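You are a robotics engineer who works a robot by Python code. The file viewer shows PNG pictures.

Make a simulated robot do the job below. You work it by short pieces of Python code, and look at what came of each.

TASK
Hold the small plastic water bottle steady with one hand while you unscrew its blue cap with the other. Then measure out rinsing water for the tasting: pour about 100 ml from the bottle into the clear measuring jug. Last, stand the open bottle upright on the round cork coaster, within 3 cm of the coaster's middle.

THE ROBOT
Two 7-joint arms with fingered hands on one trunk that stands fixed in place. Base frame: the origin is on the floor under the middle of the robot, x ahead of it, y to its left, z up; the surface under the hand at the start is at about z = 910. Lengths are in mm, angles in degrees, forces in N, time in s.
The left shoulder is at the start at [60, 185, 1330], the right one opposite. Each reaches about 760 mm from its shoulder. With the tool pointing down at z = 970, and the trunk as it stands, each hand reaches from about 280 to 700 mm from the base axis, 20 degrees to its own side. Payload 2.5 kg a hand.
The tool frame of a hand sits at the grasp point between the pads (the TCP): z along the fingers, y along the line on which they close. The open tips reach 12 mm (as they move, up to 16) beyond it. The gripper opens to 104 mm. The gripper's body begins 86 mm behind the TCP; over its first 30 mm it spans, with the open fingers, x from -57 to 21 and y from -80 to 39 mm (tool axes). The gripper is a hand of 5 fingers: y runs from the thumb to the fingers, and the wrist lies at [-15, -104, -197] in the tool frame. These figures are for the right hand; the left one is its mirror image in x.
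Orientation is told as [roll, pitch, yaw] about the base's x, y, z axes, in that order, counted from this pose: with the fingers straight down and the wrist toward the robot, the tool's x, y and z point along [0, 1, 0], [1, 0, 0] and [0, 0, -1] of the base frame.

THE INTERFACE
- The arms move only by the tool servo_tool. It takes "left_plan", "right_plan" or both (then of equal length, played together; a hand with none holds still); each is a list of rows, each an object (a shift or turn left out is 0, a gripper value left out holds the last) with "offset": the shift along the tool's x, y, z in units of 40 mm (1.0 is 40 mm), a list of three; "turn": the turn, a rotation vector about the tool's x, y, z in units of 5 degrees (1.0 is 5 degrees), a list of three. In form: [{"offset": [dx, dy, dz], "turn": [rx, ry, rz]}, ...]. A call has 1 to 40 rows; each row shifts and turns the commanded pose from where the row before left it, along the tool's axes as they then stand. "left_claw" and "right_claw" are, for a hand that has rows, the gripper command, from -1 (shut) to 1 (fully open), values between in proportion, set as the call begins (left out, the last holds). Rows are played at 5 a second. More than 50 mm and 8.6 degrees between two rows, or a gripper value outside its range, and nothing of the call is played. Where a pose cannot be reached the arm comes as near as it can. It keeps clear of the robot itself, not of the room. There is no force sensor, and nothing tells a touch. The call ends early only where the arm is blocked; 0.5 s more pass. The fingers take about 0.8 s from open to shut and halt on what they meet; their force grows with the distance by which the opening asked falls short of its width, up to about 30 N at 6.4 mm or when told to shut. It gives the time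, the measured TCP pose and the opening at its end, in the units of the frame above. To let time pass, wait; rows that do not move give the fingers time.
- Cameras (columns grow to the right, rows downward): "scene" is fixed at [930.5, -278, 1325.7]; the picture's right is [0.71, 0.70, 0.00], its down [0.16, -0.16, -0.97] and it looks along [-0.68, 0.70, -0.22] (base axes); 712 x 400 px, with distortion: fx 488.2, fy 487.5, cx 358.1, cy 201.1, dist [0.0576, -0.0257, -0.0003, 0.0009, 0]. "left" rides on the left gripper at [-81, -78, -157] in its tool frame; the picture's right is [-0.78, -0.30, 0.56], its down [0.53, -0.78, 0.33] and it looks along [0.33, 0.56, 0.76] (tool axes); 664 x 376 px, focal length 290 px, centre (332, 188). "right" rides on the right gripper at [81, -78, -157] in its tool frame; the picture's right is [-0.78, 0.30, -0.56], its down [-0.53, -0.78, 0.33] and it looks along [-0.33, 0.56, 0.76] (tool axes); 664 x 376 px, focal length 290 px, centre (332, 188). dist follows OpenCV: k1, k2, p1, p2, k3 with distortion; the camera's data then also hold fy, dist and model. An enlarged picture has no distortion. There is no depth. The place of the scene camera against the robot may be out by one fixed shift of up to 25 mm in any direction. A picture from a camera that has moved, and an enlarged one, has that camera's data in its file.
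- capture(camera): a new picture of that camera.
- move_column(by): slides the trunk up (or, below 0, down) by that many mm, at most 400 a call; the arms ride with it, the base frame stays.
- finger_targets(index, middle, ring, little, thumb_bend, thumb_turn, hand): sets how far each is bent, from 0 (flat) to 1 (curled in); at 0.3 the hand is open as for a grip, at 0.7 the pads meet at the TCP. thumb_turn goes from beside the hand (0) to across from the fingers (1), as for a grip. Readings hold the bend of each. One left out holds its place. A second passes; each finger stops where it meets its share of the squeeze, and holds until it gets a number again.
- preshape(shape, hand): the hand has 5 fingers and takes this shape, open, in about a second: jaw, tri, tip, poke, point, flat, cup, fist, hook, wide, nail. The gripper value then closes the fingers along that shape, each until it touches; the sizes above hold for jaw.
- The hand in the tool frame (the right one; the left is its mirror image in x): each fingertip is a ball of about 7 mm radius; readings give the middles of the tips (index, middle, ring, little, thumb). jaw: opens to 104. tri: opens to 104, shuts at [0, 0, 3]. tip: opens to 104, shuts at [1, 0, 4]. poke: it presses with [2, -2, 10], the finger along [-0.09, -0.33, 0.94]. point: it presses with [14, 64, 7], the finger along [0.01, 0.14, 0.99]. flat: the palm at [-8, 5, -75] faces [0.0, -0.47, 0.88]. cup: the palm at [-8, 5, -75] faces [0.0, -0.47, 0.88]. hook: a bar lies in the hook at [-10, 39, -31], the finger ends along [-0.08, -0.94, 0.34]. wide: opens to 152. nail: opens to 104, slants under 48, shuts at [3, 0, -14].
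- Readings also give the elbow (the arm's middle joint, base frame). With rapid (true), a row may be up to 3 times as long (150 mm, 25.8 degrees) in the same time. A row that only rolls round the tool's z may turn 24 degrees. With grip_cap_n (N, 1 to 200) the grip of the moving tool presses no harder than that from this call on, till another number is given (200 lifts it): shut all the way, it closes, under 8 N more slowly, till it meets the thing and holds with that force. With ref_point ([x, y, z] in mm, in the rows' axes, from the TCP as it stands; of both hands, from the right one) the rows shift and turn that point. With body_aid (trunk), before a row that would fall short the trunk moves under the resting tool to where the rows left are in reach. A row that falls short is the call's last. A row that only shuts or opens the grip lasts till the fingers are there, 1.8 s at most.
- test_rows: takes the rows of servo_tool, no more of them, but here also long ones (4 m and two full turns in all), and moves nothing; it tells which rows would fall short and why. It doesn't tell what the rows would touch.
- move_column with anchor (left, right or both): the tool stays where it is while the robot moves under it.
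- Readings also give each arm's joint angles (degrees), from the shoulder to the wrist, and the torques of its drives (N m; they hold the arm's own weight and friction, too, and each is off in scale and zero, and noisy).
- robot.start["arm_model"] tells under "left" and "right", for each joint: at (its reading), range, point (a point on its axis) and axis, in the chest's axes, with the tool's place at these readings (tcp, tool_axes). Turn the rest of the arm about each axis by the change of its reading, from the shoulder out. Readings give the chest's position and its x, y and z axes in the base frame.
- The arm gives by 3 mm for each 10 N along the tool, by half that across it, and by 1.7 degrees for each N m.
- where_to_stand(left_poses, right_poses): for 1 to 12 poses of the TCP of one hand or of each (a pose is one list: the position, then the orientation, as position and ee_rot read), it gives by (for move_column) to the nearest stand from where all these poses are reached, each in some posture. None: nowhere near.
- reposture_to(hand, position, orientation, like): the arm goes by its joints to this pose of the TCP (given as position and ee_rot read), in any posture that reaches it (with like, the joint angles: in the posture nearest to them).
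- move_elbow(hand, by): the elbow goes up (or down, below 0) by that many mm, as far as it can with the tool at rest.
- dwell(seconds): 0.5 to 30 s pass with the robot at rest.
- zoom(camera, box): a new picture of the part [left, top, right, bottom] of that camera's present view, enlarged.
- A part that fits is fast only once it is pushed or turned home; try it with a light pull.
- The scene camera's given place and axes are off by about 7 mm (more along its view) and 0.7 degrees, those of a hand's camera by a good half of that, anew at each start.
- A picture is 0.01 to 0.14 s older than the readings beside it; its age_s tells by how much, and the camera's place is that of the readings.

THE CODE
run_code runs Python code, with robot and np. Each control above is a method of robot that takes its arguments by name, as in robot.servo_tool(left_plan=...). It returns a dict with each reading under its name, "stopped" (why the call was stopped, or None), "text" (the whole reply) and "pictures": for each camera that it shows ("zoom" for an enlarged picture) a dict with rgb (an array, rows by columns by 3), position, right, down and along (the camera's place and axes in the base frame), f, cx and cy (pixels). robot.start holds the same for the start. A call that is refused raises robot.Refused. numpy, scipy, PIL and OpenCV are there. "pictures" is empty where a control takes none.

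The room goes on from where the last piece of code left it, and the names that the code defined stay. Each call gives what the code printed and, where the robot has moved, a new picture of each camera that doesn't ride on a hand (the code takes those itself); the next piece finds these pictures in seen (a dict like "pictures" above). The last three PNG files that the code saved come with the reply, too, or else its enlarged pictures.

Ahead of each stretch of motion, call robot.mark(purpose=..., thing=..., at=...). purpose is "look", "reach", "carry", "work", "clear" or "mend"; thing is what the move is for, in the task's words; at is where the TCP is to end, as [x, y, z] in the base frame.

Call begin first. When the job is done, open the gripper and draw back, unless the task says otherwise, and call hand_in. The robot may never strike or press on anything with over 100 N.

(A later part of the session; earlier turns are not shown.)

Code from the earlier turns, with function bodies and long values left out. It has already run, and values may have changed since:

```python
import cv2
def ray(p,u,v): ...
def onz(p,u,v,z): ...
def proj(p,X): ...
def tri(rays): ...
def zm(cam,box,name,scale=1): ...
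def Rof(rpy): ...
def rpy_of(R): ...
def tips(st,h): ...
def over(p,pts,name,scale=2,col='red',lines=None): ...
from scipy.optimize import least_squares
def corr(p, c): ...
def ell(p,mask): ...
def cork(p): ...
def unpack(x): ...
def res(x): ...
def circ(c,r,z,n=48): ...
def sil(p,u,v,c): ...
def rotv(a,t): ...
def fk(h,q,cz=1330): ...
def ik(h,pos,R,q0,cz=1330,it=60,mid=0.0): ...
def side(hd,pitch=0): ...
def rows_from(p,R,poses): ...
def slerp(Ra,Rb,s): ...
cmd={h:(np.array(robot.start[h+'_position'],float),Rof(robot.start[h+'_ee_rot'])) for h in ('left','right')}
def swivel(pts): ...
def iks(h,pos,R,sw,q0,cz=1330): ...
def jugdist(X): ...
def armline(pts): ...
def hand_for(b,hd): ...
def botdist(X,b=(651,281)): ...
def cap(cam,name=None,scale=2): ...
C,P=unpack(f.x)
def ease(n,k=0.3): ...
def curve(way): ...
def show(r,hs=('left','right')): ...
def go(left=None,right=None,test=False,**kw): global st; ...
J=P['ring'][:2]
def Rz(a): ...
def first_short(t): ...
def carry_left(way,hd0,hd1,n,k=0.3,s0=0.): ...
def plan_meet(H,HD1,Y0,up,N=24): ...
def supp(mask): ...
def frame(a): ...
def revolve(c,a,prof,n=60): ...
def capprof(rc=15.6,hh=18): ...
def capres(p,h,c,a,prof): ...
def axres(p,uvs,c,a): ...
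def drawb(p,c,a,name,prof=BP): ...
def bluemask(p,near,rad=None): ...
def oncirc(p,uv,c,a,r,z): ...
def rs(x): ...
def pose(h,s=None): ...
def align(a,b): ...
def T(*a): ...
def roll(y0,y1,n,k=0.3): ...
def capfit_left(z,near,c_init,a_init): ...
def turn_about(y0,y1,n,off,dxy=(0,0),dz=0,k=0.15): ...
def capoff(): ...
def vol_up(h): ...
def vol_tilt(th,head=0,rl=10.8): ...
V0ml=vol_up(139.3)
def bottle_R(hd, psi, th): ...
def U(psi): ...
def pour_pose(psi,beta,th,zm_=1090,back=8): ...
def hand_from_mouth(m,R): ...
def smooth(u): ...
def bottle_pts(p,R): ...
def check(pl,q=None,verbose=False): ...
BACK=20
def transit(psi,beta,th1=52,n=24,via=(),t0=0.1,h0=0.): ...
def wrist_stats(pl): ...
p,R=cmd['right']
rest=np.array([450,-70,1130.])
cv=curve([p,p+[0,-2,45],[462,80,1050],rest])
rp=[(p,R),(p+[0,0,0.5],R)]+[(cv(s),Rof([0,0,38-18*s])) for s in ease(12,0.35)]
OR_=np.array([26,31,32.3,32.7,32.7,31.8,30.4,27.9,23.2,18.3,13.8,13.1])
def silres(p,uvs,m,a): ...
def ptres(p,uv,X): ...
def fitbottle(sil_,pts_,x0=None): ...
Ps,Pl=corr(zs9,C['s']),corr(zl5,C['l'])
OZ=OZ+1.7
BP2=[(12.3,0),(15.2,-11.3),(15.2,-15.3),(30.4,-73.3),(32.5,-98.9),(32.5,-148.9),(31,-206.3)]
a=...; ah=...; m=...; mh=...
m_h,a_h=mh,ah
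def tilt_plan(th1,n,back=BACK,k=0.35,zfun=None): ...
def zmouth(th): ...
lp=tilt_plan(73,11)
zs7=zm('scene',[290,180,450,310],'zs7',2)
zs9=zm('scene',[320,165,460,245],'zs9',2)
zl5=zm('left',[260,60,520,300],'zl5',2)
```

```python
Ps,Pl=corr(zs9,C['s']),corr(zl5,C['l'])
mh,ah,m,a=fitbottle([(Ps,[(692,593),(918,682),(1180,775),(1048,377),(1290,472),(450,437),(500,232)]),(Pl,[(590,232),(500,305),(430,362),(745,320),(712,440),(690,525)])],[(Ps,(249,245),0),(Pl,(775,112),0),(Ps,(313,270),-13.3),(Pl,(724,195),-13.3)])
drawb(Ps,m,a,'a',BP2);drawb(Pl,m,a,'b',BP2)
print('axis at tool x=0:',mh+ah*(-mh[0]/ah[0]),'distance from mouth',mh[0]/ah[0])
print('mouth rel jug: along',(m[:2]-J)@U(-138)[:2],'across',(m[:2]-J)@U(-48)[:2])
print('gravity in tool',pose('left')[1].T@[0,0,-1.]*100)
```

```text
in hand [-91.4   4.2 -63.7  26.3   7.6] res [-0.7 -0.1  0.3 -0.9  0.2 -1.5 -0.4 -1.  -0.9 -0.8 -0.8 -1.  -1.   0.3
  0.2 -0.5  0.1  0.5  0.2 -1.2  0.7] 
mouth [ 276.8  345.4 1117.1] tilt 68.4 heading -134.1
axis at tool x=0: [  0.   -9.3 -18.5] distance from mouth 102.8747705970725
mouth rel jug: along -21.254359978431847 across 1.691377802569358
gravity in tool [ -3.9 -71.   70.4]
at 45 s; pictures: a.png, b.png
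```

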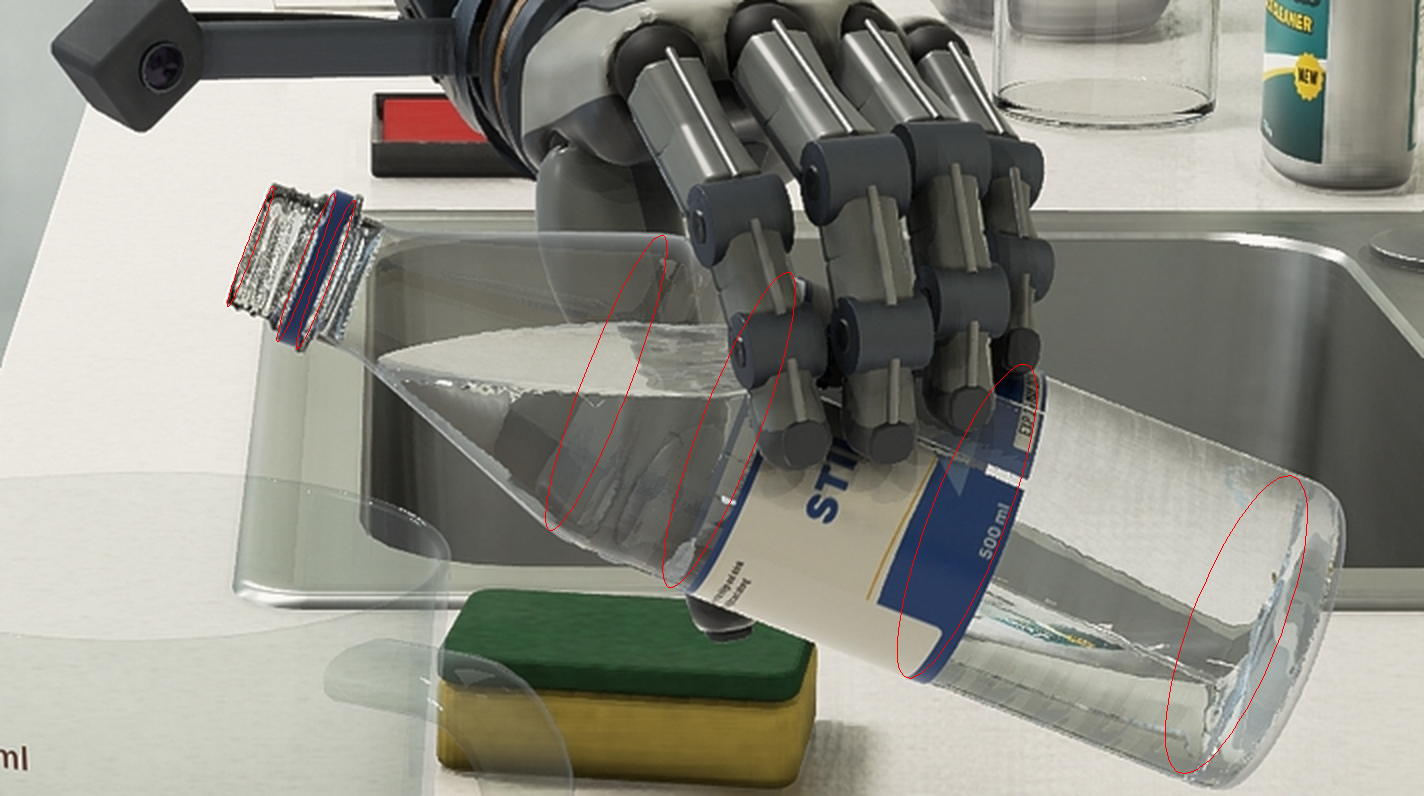

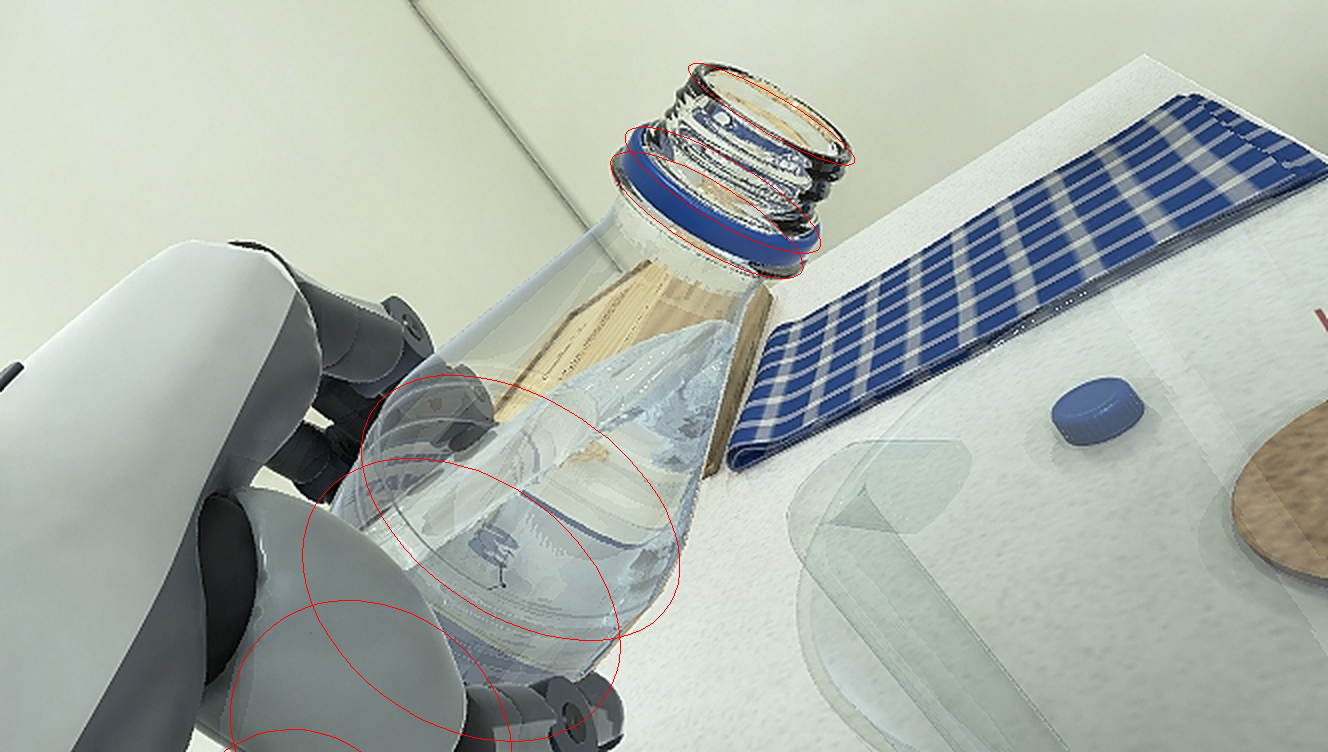

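```python
r=robot.zoom(camera='left',box=[260,60,520,300]);zl6=r['pictures']['zoom'];print({k:v for k,v in r.items() if k in('t','left_bend','left_fingertips','left_width')},r['text'][:300])
def ringc(z):
    a=z['rgb'].astype(float);m=(a[...,2]-a[...,0]>50)&(a[...,2]>2*a[...,0])&(a[...,2]>1.5*a[...,1]);m[150:]=0;m[:,430:]=0
    n,lab,s,cen=cv2.connectedComponentsWithStats(m.astype(np.uint8));k=1+np.argmax(s[1:,4]);return cen[k].round(2),s[k,4]
print(ringc(zl5),ringc(zl6))
zj0=zm('scene',[285,250,404,317],'zj0',2)
```

```text
{} 1.57 times; it has an f, cx and cy of its own
(array([352. , 107.5]), np.int32(1419)) (array([352.1, 107.4]), np.int32(1404))
zj0 (398, 712, 3) 2906.1 436.6 -291.2
at 45 s; pictures: zj0.png
```

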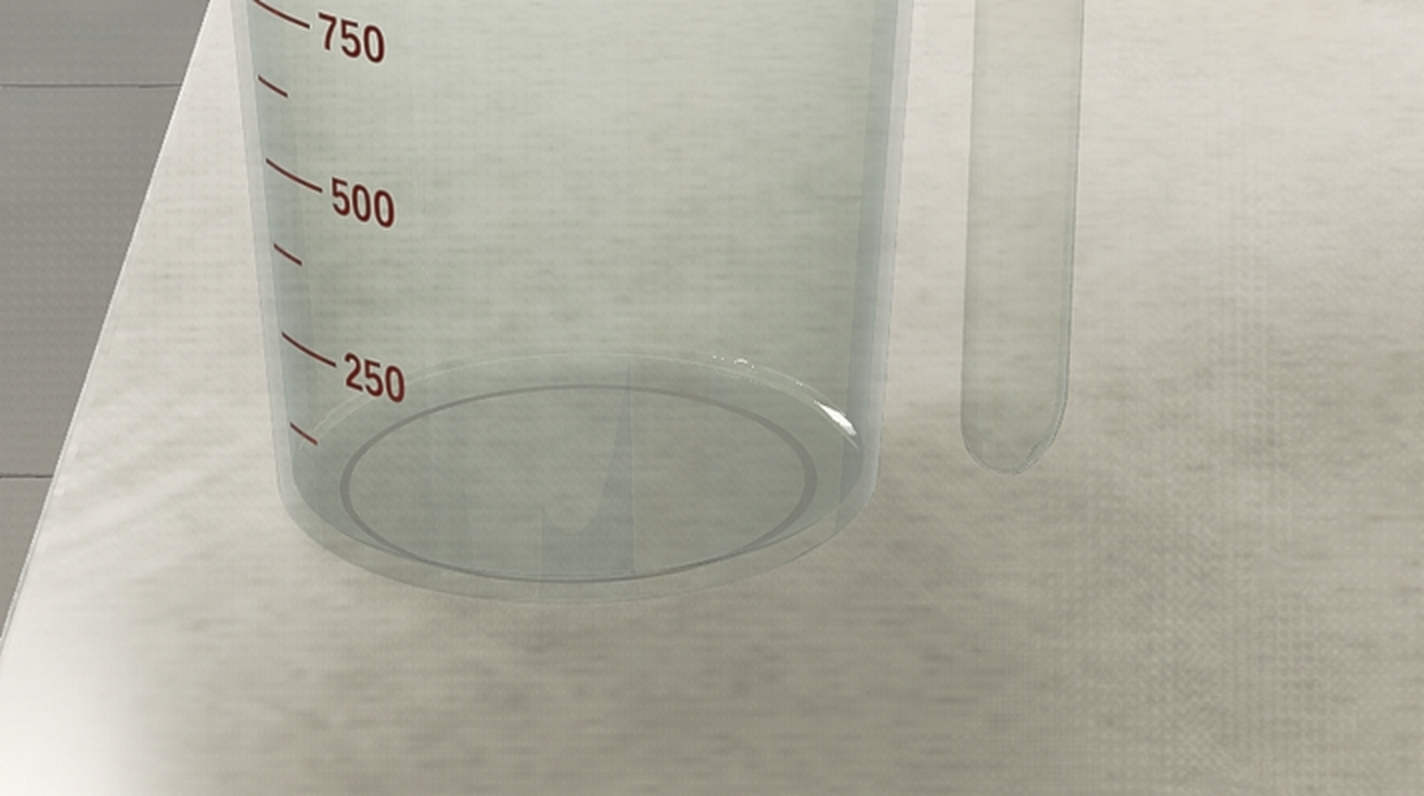

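```python
m_h,a_h=mh,ah
o,d=ray(Ps,378/2,362/2);n_=U(-44);X=o+d*((m-o)@n_)/(d@n_);lipz=m[2]-10.8*np.sin(np.radians(68.4));print('water',X,'below lip',lipz-X[2])
print([(h,round(vol_tilt(68.4,-h))) for h in (6,8,10,12,14)])
lp=tilt_plan(78.8,10,k=0.25);lp+=[lp[-1]]*6
print(check(lp),[round(jugdist(bottle_pts(*x)).min()) for x in lp])
r=go(left=lp)
def look():
    global zs9,zl5,zjw,Ps,Pl
    zs9=zm('scene',[320,165,460,245],'zs9',2);zl5=zm('left',[260,60,520,300],'zl5',2);zjw=zm('scene',[285,250,404,317],'zjw',2);Ps,Pl=corr(zs9,C['s']),corr(zl5,C['l']);print(ringc(zl5))
look()
```

```text
water [ 293.7  363.  1094.3] below lip 12.780268879715777
[(6, 451), (8, 442), (10, 432), (12, 422), (14, 412)]
(array([ 15.,  54., 166., 166.,  47.,  -0.]), array([ 15., 100., -77.,  89.,  54.,  67.,  12.])) [17, 16, 16, 15, 15, 15, 15, 16, 17, 17, 17, 17, 17, 17, 17, 17]
left err [ 1.5  1.1 -0.5] [-0.2  0.1  0.1]
["left joints allow a turn about the tool's z of: [220.0, -110.0]"]
t 48.5 stopped None chest [0.5, 0.8, 1332.4]
left [363.6, 411.1, 1076.8] [17.7, -46.3, -43.2] w 40.8 q [15.0, 99.3, -77.1, 88.7, 54.3, 66.8, 12.4] elbow [57.1, 455.1, 1355.1] 
   bend [0.53, 0.52, 0.52, 0.58, 0.55, 0.98] tips [[-5.1, 28.9, 3.3], [12.1, 30.7, 3.9], [28.0, 29.9, -0.7], [42.5, 24.5, -12.3], [-3.9, -32.6, 3.2]] 
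   tq [4.96, 7.64, 3.48, -0.86, 1.17, 1.21, -0.02]
zs9 (398, 712, 3) 2425.2 198.1 179.4
zl5 (376, 664, 3) 453.8 241.1 200.5
zjw (398, 712, 3) 2906.1 436.6 -291.2
(array([351.4, 106. ]), np.int32(1437))
at 50 s; pictures: scene, zs9.png, zl5.png, zjw.png
```

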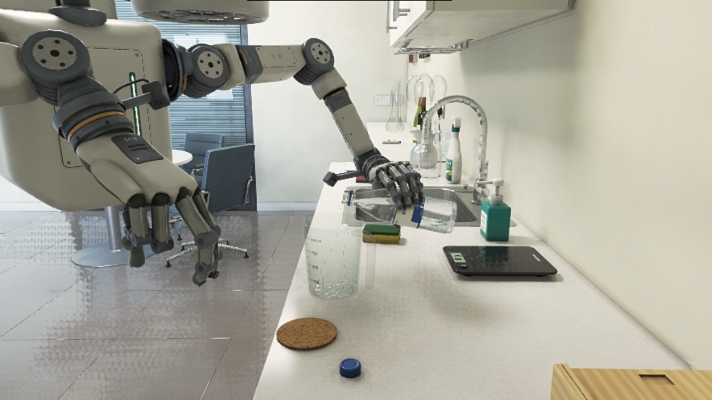

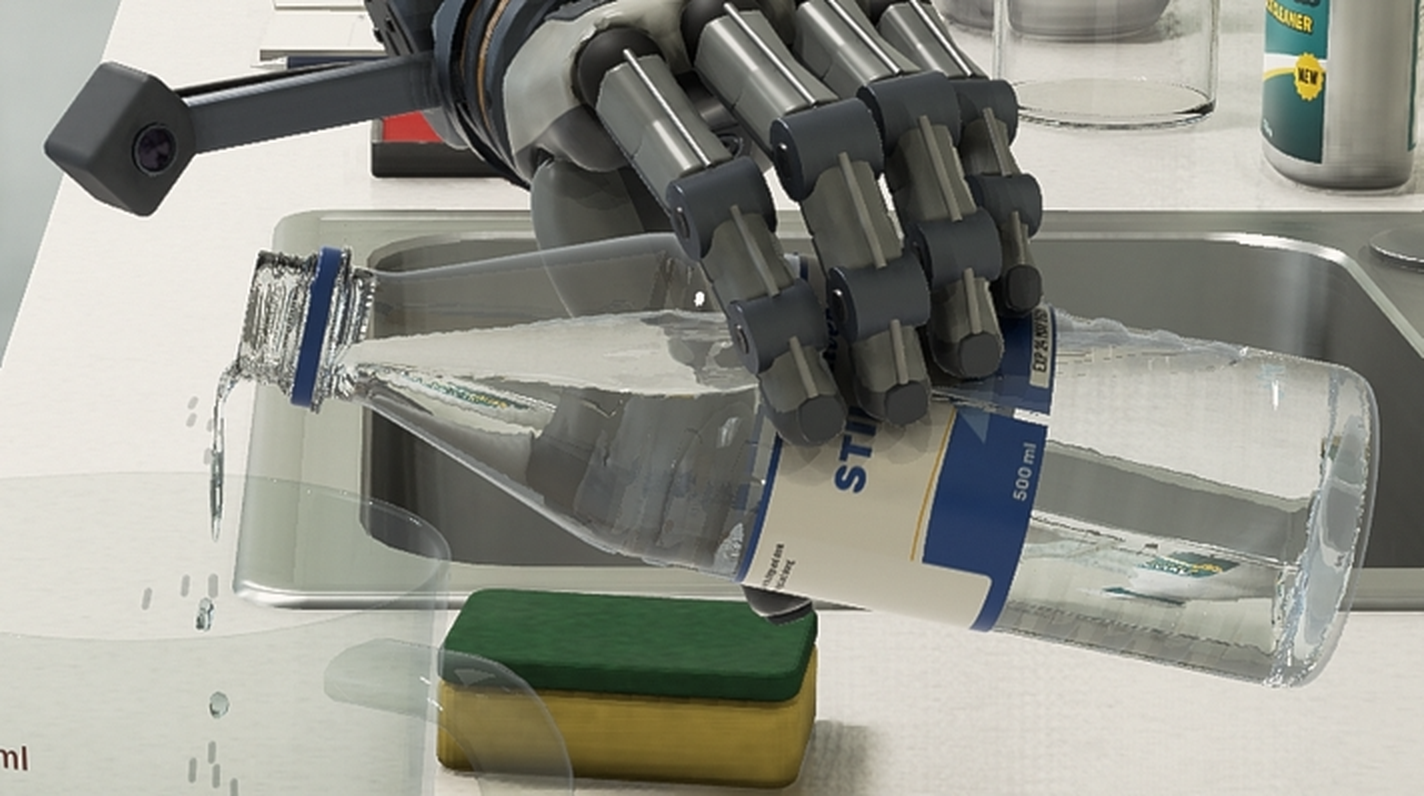

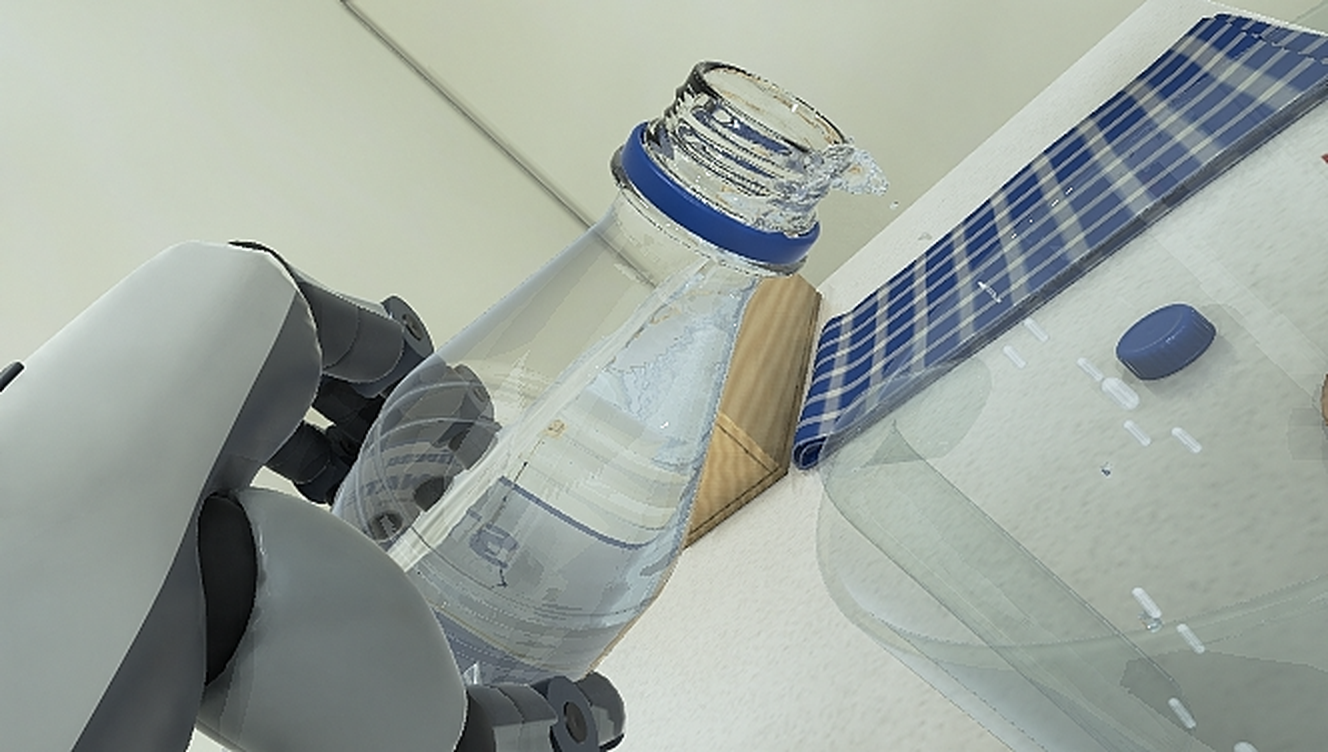

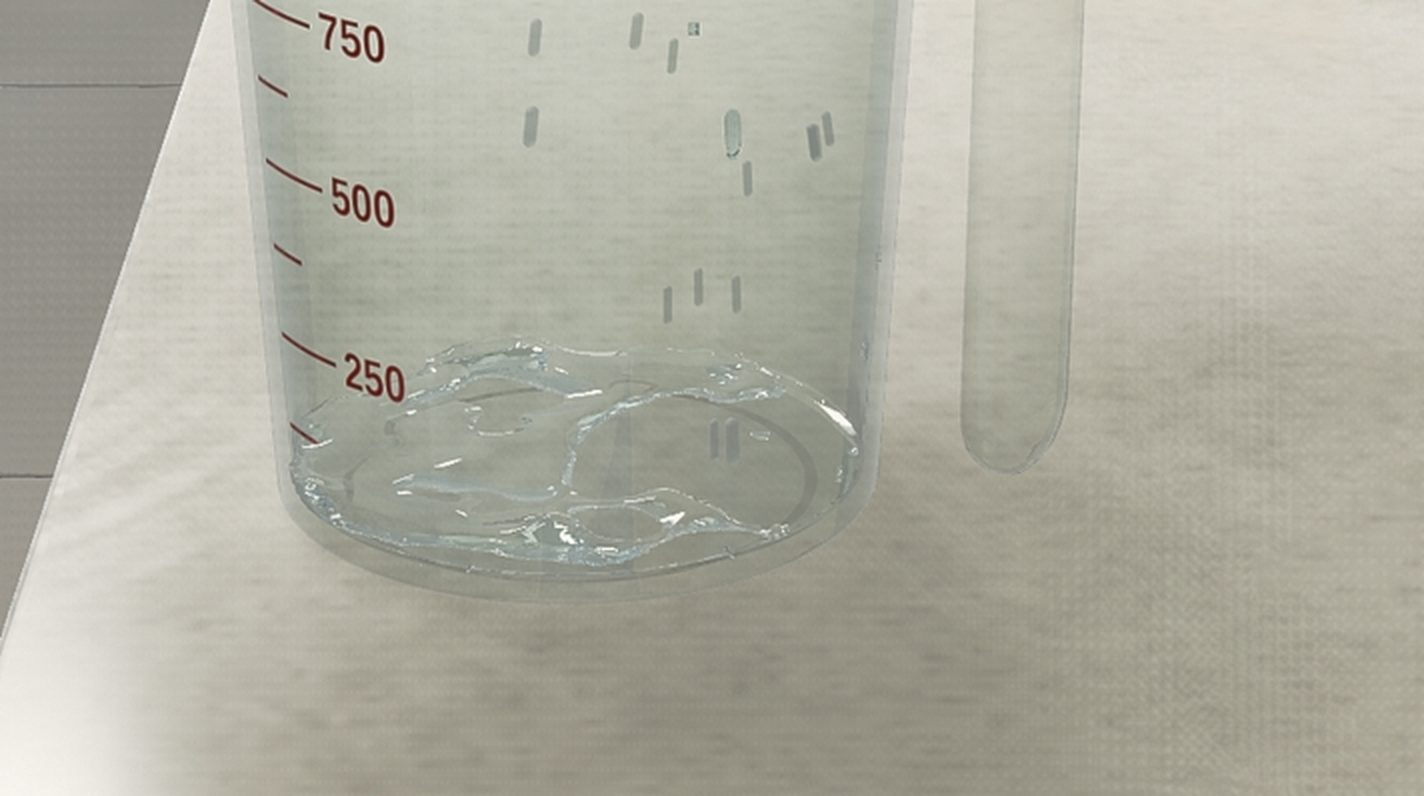

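```python
mh,ah,m,a=fitbottle([(Ps,[(740,581),(980,631),(1240,680),(1052,308),(1330,361),(450,452),(500,262)]),(Pl,[(590,232),(500,303),(430,360),(745,318),(712,440),(690,525)])],[(Ps,(249,313),0),(Pl,(775,110),0),(Ps,(316,326),-13.3),(Pl,(723,193),-13.3)])
Pj=corr(zj0,C['s'])
def oncone(p,u,v,front=True,dr=0):
    o,d=ray(p,u/2,v/2);t=np.linspace(800,1150,7001);X=o+t[:,None]*d;g=np.hypot(*(X[:,:2]-J).T)-(49.4+(X[:,2]-912)*10/145+dr);i=np.nonzero(g<0)[0];return X[i[0] if front else i[-1]]
for ml,uv in [(125,(316,442)),(250,(335,364)),(375,(301,263)),(500,(321,190)),(625,(287,96)),(750,(309,26))]: print(ml,oncone(Pj,*uv))
print('inner bottom front',oncone(Pj,580,573,True,-2),'back',oncone(Pj,590,353,False,-2),'outer',oncone(Pj,580,602))
look()
```

```text
in hand [-92.3   5.1 -63.7  26.8   7. ] res [-0.7 -0.   0.1 -1.4  0.8 -1.3 -1.2 -1.1 -0.8 -0.7 -0.7 -0.9 -0.8  0.3
  0.5 -0.5  0.2  0.5  0.6 -1.   0.7] 
mouth [ 275.5  346.6 1103. ] tilt 78.7 heading -135.0
125 [251.4 282.6 929.7]
250 [258.9 280.8 946.2]
375 [251.3 280.4 961.4]
500 [258.9 278.6 976.6]
625 [251.3 278.4 990.5]
750 [ 259.2  276.7 1004.8]
inner bottom front [295.2 300.6 915.3] back [226.1 365.7 912.7] outer [296.5 299.4 911.1]
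zs9 (398, 712, 3) 2425.2 198.1 179.4
zl5 (376, 664, 3) 453.8 241.1 200.5
zjw (398, 712, 3) 2906.1 436.6 -291.2
(array([351.1, 106. ]), np.int32(1440))
at 56 s; pictures: zs9.png, zl5.png, zjw.png
```

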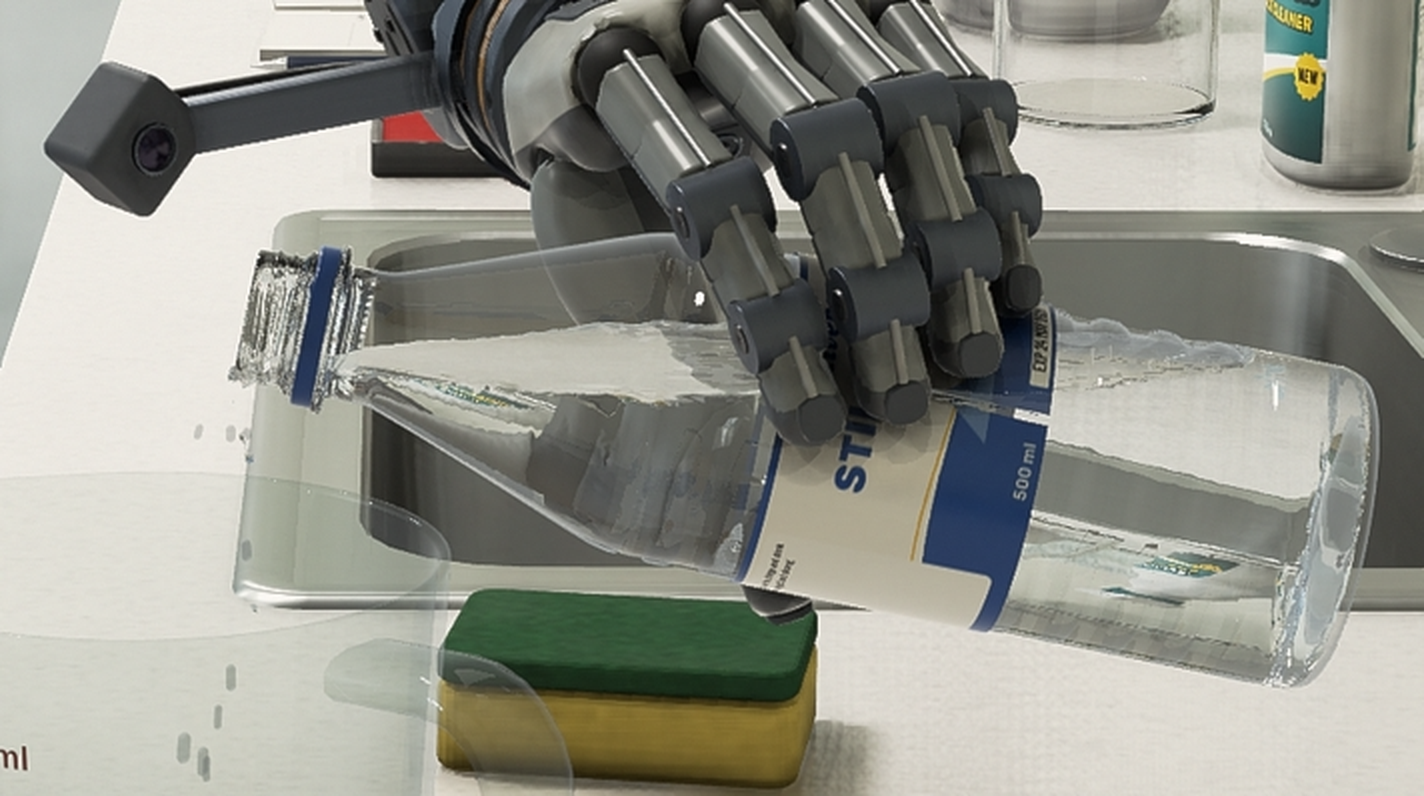

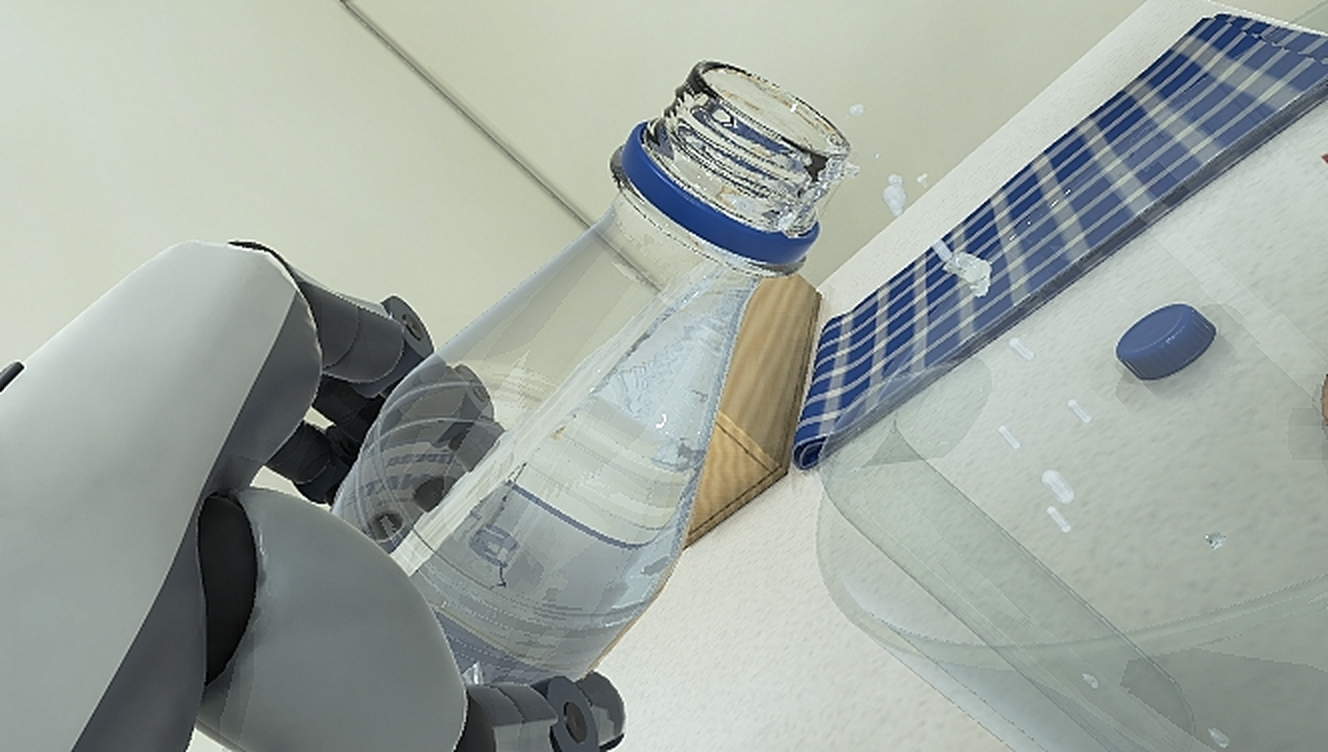

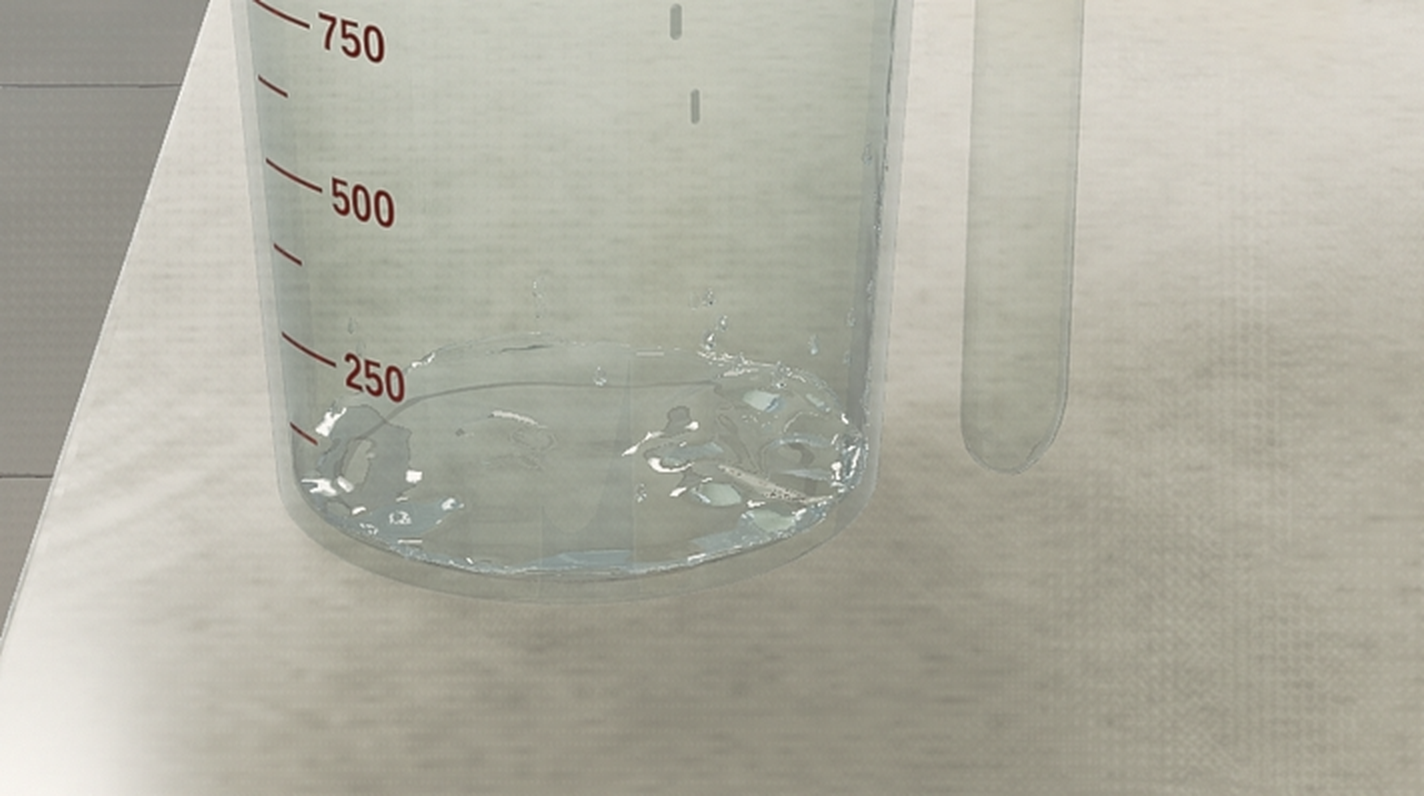

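```python
m_h,a_h=mh,ah
from scipy.optimize import brentq
def simflow(ths,V,k=0.307,dt=0.2):
    for th in ths:
        if V0ml-V>vol_tilt(th):
            h=brentq(lambda h:vol_tilt(th,h)-(V0ml-V),0,30);V+=k*h*h*dt
    return V
Vn=simflow([78.7]*65,0)
def prof(nh,top=84.2): return np.r_[78.7+(top-78.7)*ease(5,0.45),[top]*nh,top+(68-top)*ease(7,0.4)]
nh=min(range(5,28),key=lambda n:abs(simflow(prof(n),Vn)-94));print(Vn,nh,[round(simflow(prof(nh),Vn,k)) for k in (0.2,0.307,0.45)])
def tilt_seq(ths,back1=10,dz=3):
    p0,R0=cmd['left'];a=pose('left')[1]@a_h;th0=np.degrees(np.arccos(a[2]));psi=np.degrees(np.arctan2(a[1],a[0]));m0=p0+R0@m_h;out=[]
    d0=m0-(np.r_[J,zmouth(th0)+dz]-back1*U(psi))
    for i,th in enumerate(ths):
        R=rotv([-np.sin(np.radians(psi)),np.cos(np.radians(psi)),0],np.radians(th-th0))@R0
        out.append(hand_from_mouth(np.r_[J,zmouth(th)+dz]-back1*U(psi)+d0*(1-smooth((i+1)/4)),R))
    return out
lp=tilt_seq(prof(nh),10,4);cl=[round(jugdist(bottle_pts(*x)).min()) for x in lp];print(cl)
assert min(cl)>=8
r=go(left=lp)
look()
```

```text
27.870700531055693 11 [79, 93, 105]
[16, 15, 15, 15, 16, 16, 16, 16, 16, 16, 16, 16, 16, 16, 16, 16, 15, 14, 14, 16, 15, 16, 16]
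left err [-0.2  0.2 -0.1] [0.1 0.1 0. ]
["left joints allow a turn about the tool's z of: [190.0, -70.0]"]
t 64.7 stopped None chest [0.4, 0.7, 1332.4]
left [350.3, 399.4, 1081.4] [2.9, -44.8, -32.7] w 40.8 q [13.4, 102.4, -76.0, 91.6, 52.7, 65.2, 23.1] elbow [56.9, 453.8, 1370.9] 
   bend [0.53, 0.52, 0.52, 0.58, 0.55, 0.98] tips [[-5.1, 28.9, 3.3], [12.1, 30.7, 3.9], [28.0, 29.9, -0.7], [42.5, 24.5, -12.3], [-3.4, -31.9, 2.7]] 
   tq [4.58, 7.45, 3.33, -0.95, 1.07, 1.05, -0.01]
zs9 (398, 712, 3) 2425.2 198.1 179.4
zl5 (376, 664, 3) 453.8 241.1 200.5
zjw (398, 712, 3) 2906.1 436.6 -291.2
(array([348.3, 106.1]), np.int32(1399))
at 65 s; pictures: scene, zs9.png, zl5.png, zjw.png
```

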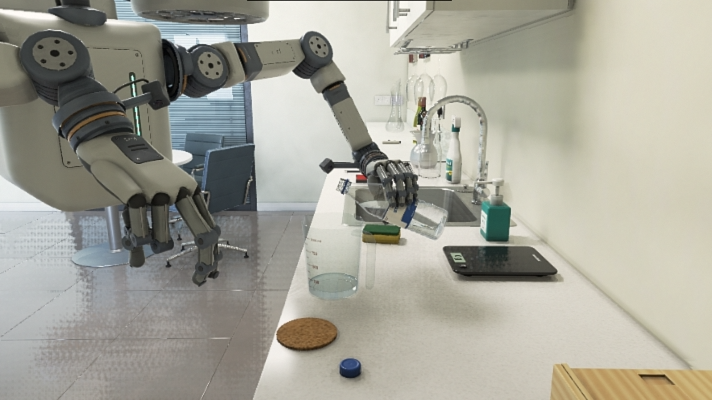

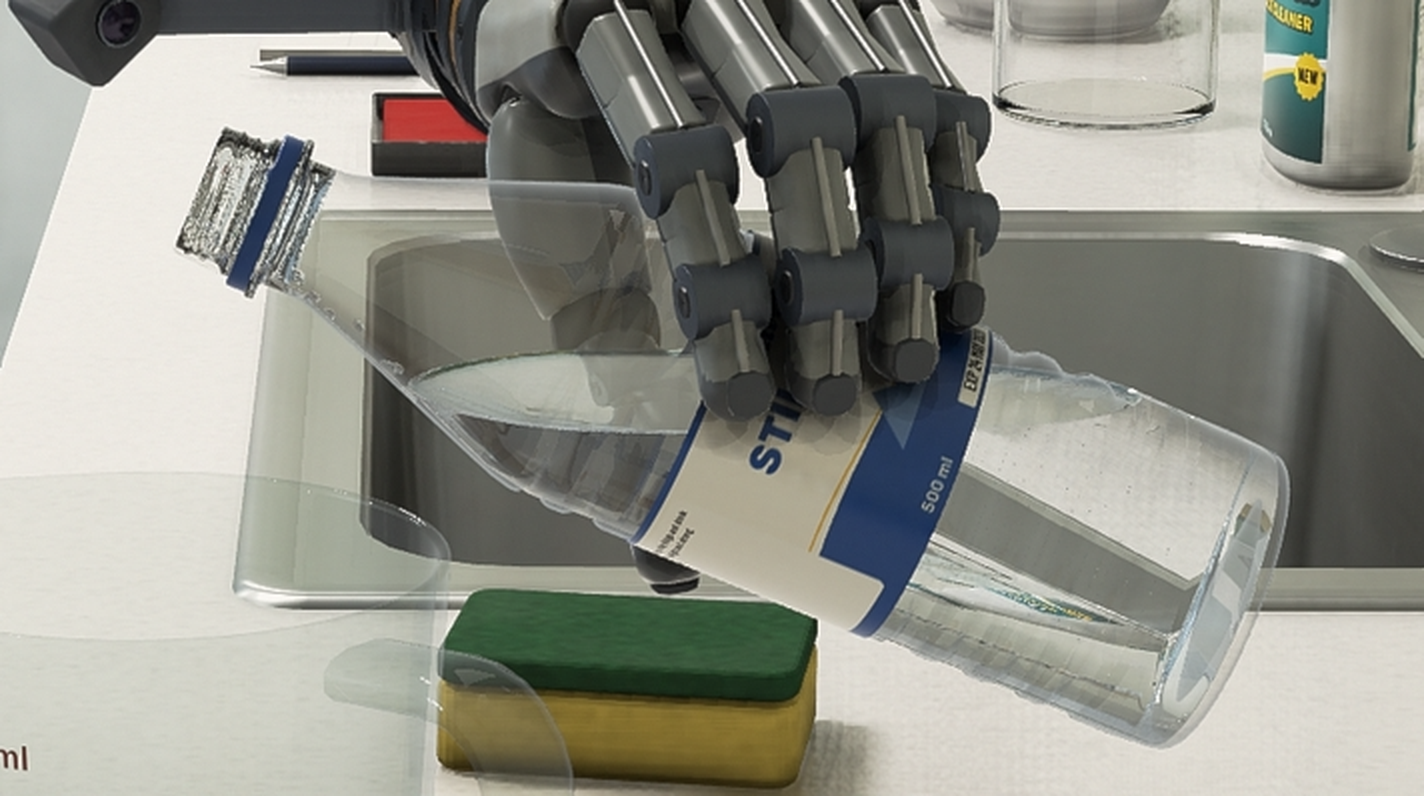

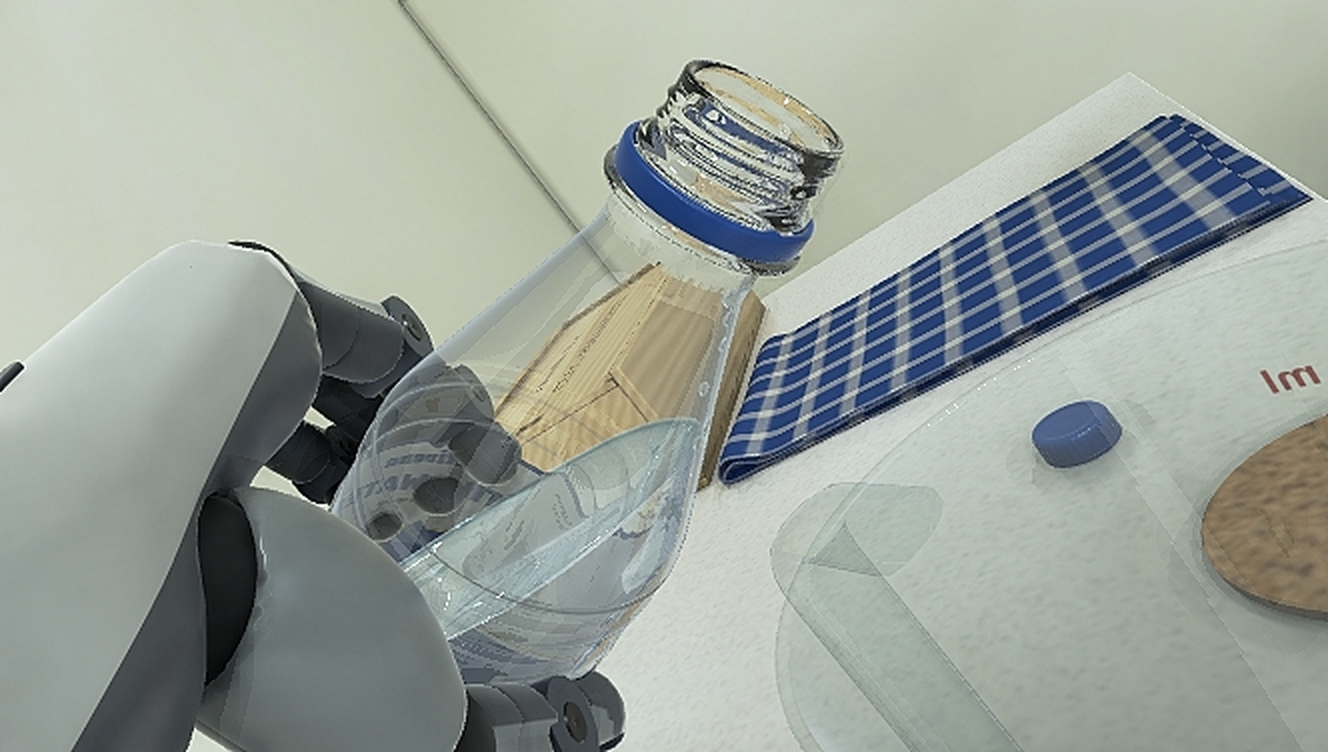

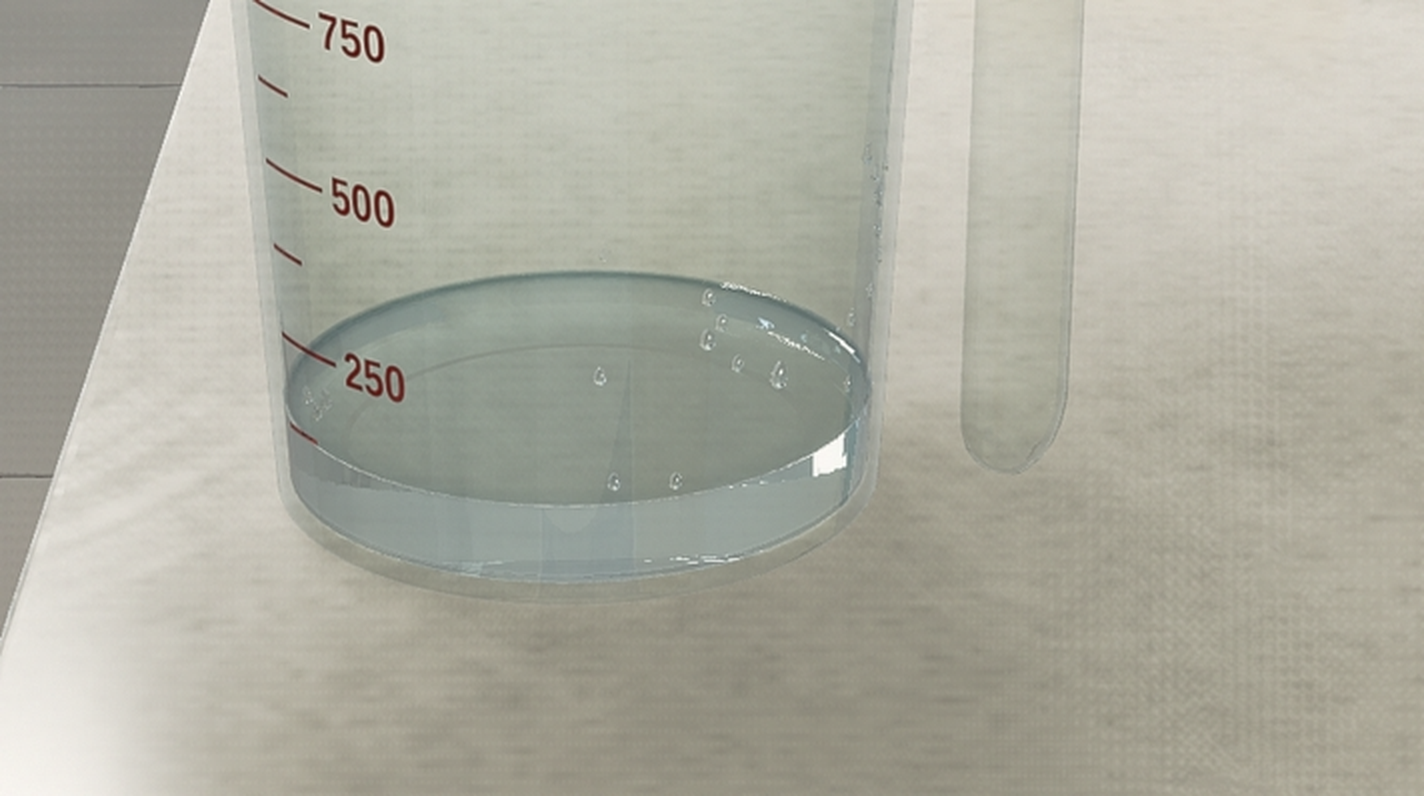

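```python
Pj=corr(zjw,C['s']);up=np.array([0,0,1.])
for nm,uv in [('surface',[(287,398),(320,342),(420,291),(580,271),(720,285),(820,327),(869,385),(840,437),(760,478),(660,501),(560,506),(440,493),(350,464),(316,443)]),('floor',[(295,485),(340,533),(440,570),(560,583),(680,573),(780,542),(845,497)])]:
    ff=least_squares(lambda x:oncirc(Pj,uv,np.r_[J+x[2]*U(44)[:2],0],up,x[0],x[1]),[48,925 if nm=='surface' else 913,0.3],diff_step=[1e-2,3e-4,1]);print(nm,ff.x,np.abs(ff.fun).max())
mh,ah,m,a=fitbottle([(Ps,[(634,541),(862,637),(1120,733),(990,333),(1235,430),(400,388),(450,182)]),(Pl,[(582,232),(500,300),(430,360),(742,318),(710,440),(690,525)])],[(Ps,(198,188),0),(Pl,(767,107),0),(Ps,(262,212),-13.3),(Pl,(716,192),-13.3)])
th=np.degrees(np.arccos(a[2]))
for uv in [(412,383),(600,(351+431)/2)]:
    o,d=ray(Ps,uv[0]/2,uv[1]/2);n_=U(-45);X=o+d*((m-o)@n_)/(d@n_);h=m[2]-10.8*np.sin(np.radians(th))-X[2];print(h,'left in bottle',vol_tilt(th,-h))
print('before',vol_tilt(68.4,-12.8))
zc=zm('scene',[280,235,480,345],'zc',2);zj2=zm('scene',[295,262,345,295],'zj2',2)
```

```text
surface [ 48.4 927.3  -0.1] 0.7674516394234173
floor [ 47.5 913.5  -0.4] 0.22650301088021224
in hand [-90.1   4.5 -64.9  27.2   7.6] res [-0.9 -0.   0.1 -1.2  0.4 -1.  -1.  -0.8 -0.7 -0.8 -0.7 -1.1 -1.   0.8
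  0.1 -0.   0.   0.8  0.5 -0.6  0.5] 
mouth [ 266.9  342.1 1127.3] tilt 67.5 heading -134.8
28.296099294020223 left in bottle 333.4136878317435
29.807919682780266 left in bottle 323.065205846401
before 418.1634520765384
zc (398, 712, 3) 1743.4 278.4 -117.6
zj2 (398, 712, 3) 5883.0 814.5 -733.6
at 65 s; pictures: zc.png, zj2.png
```

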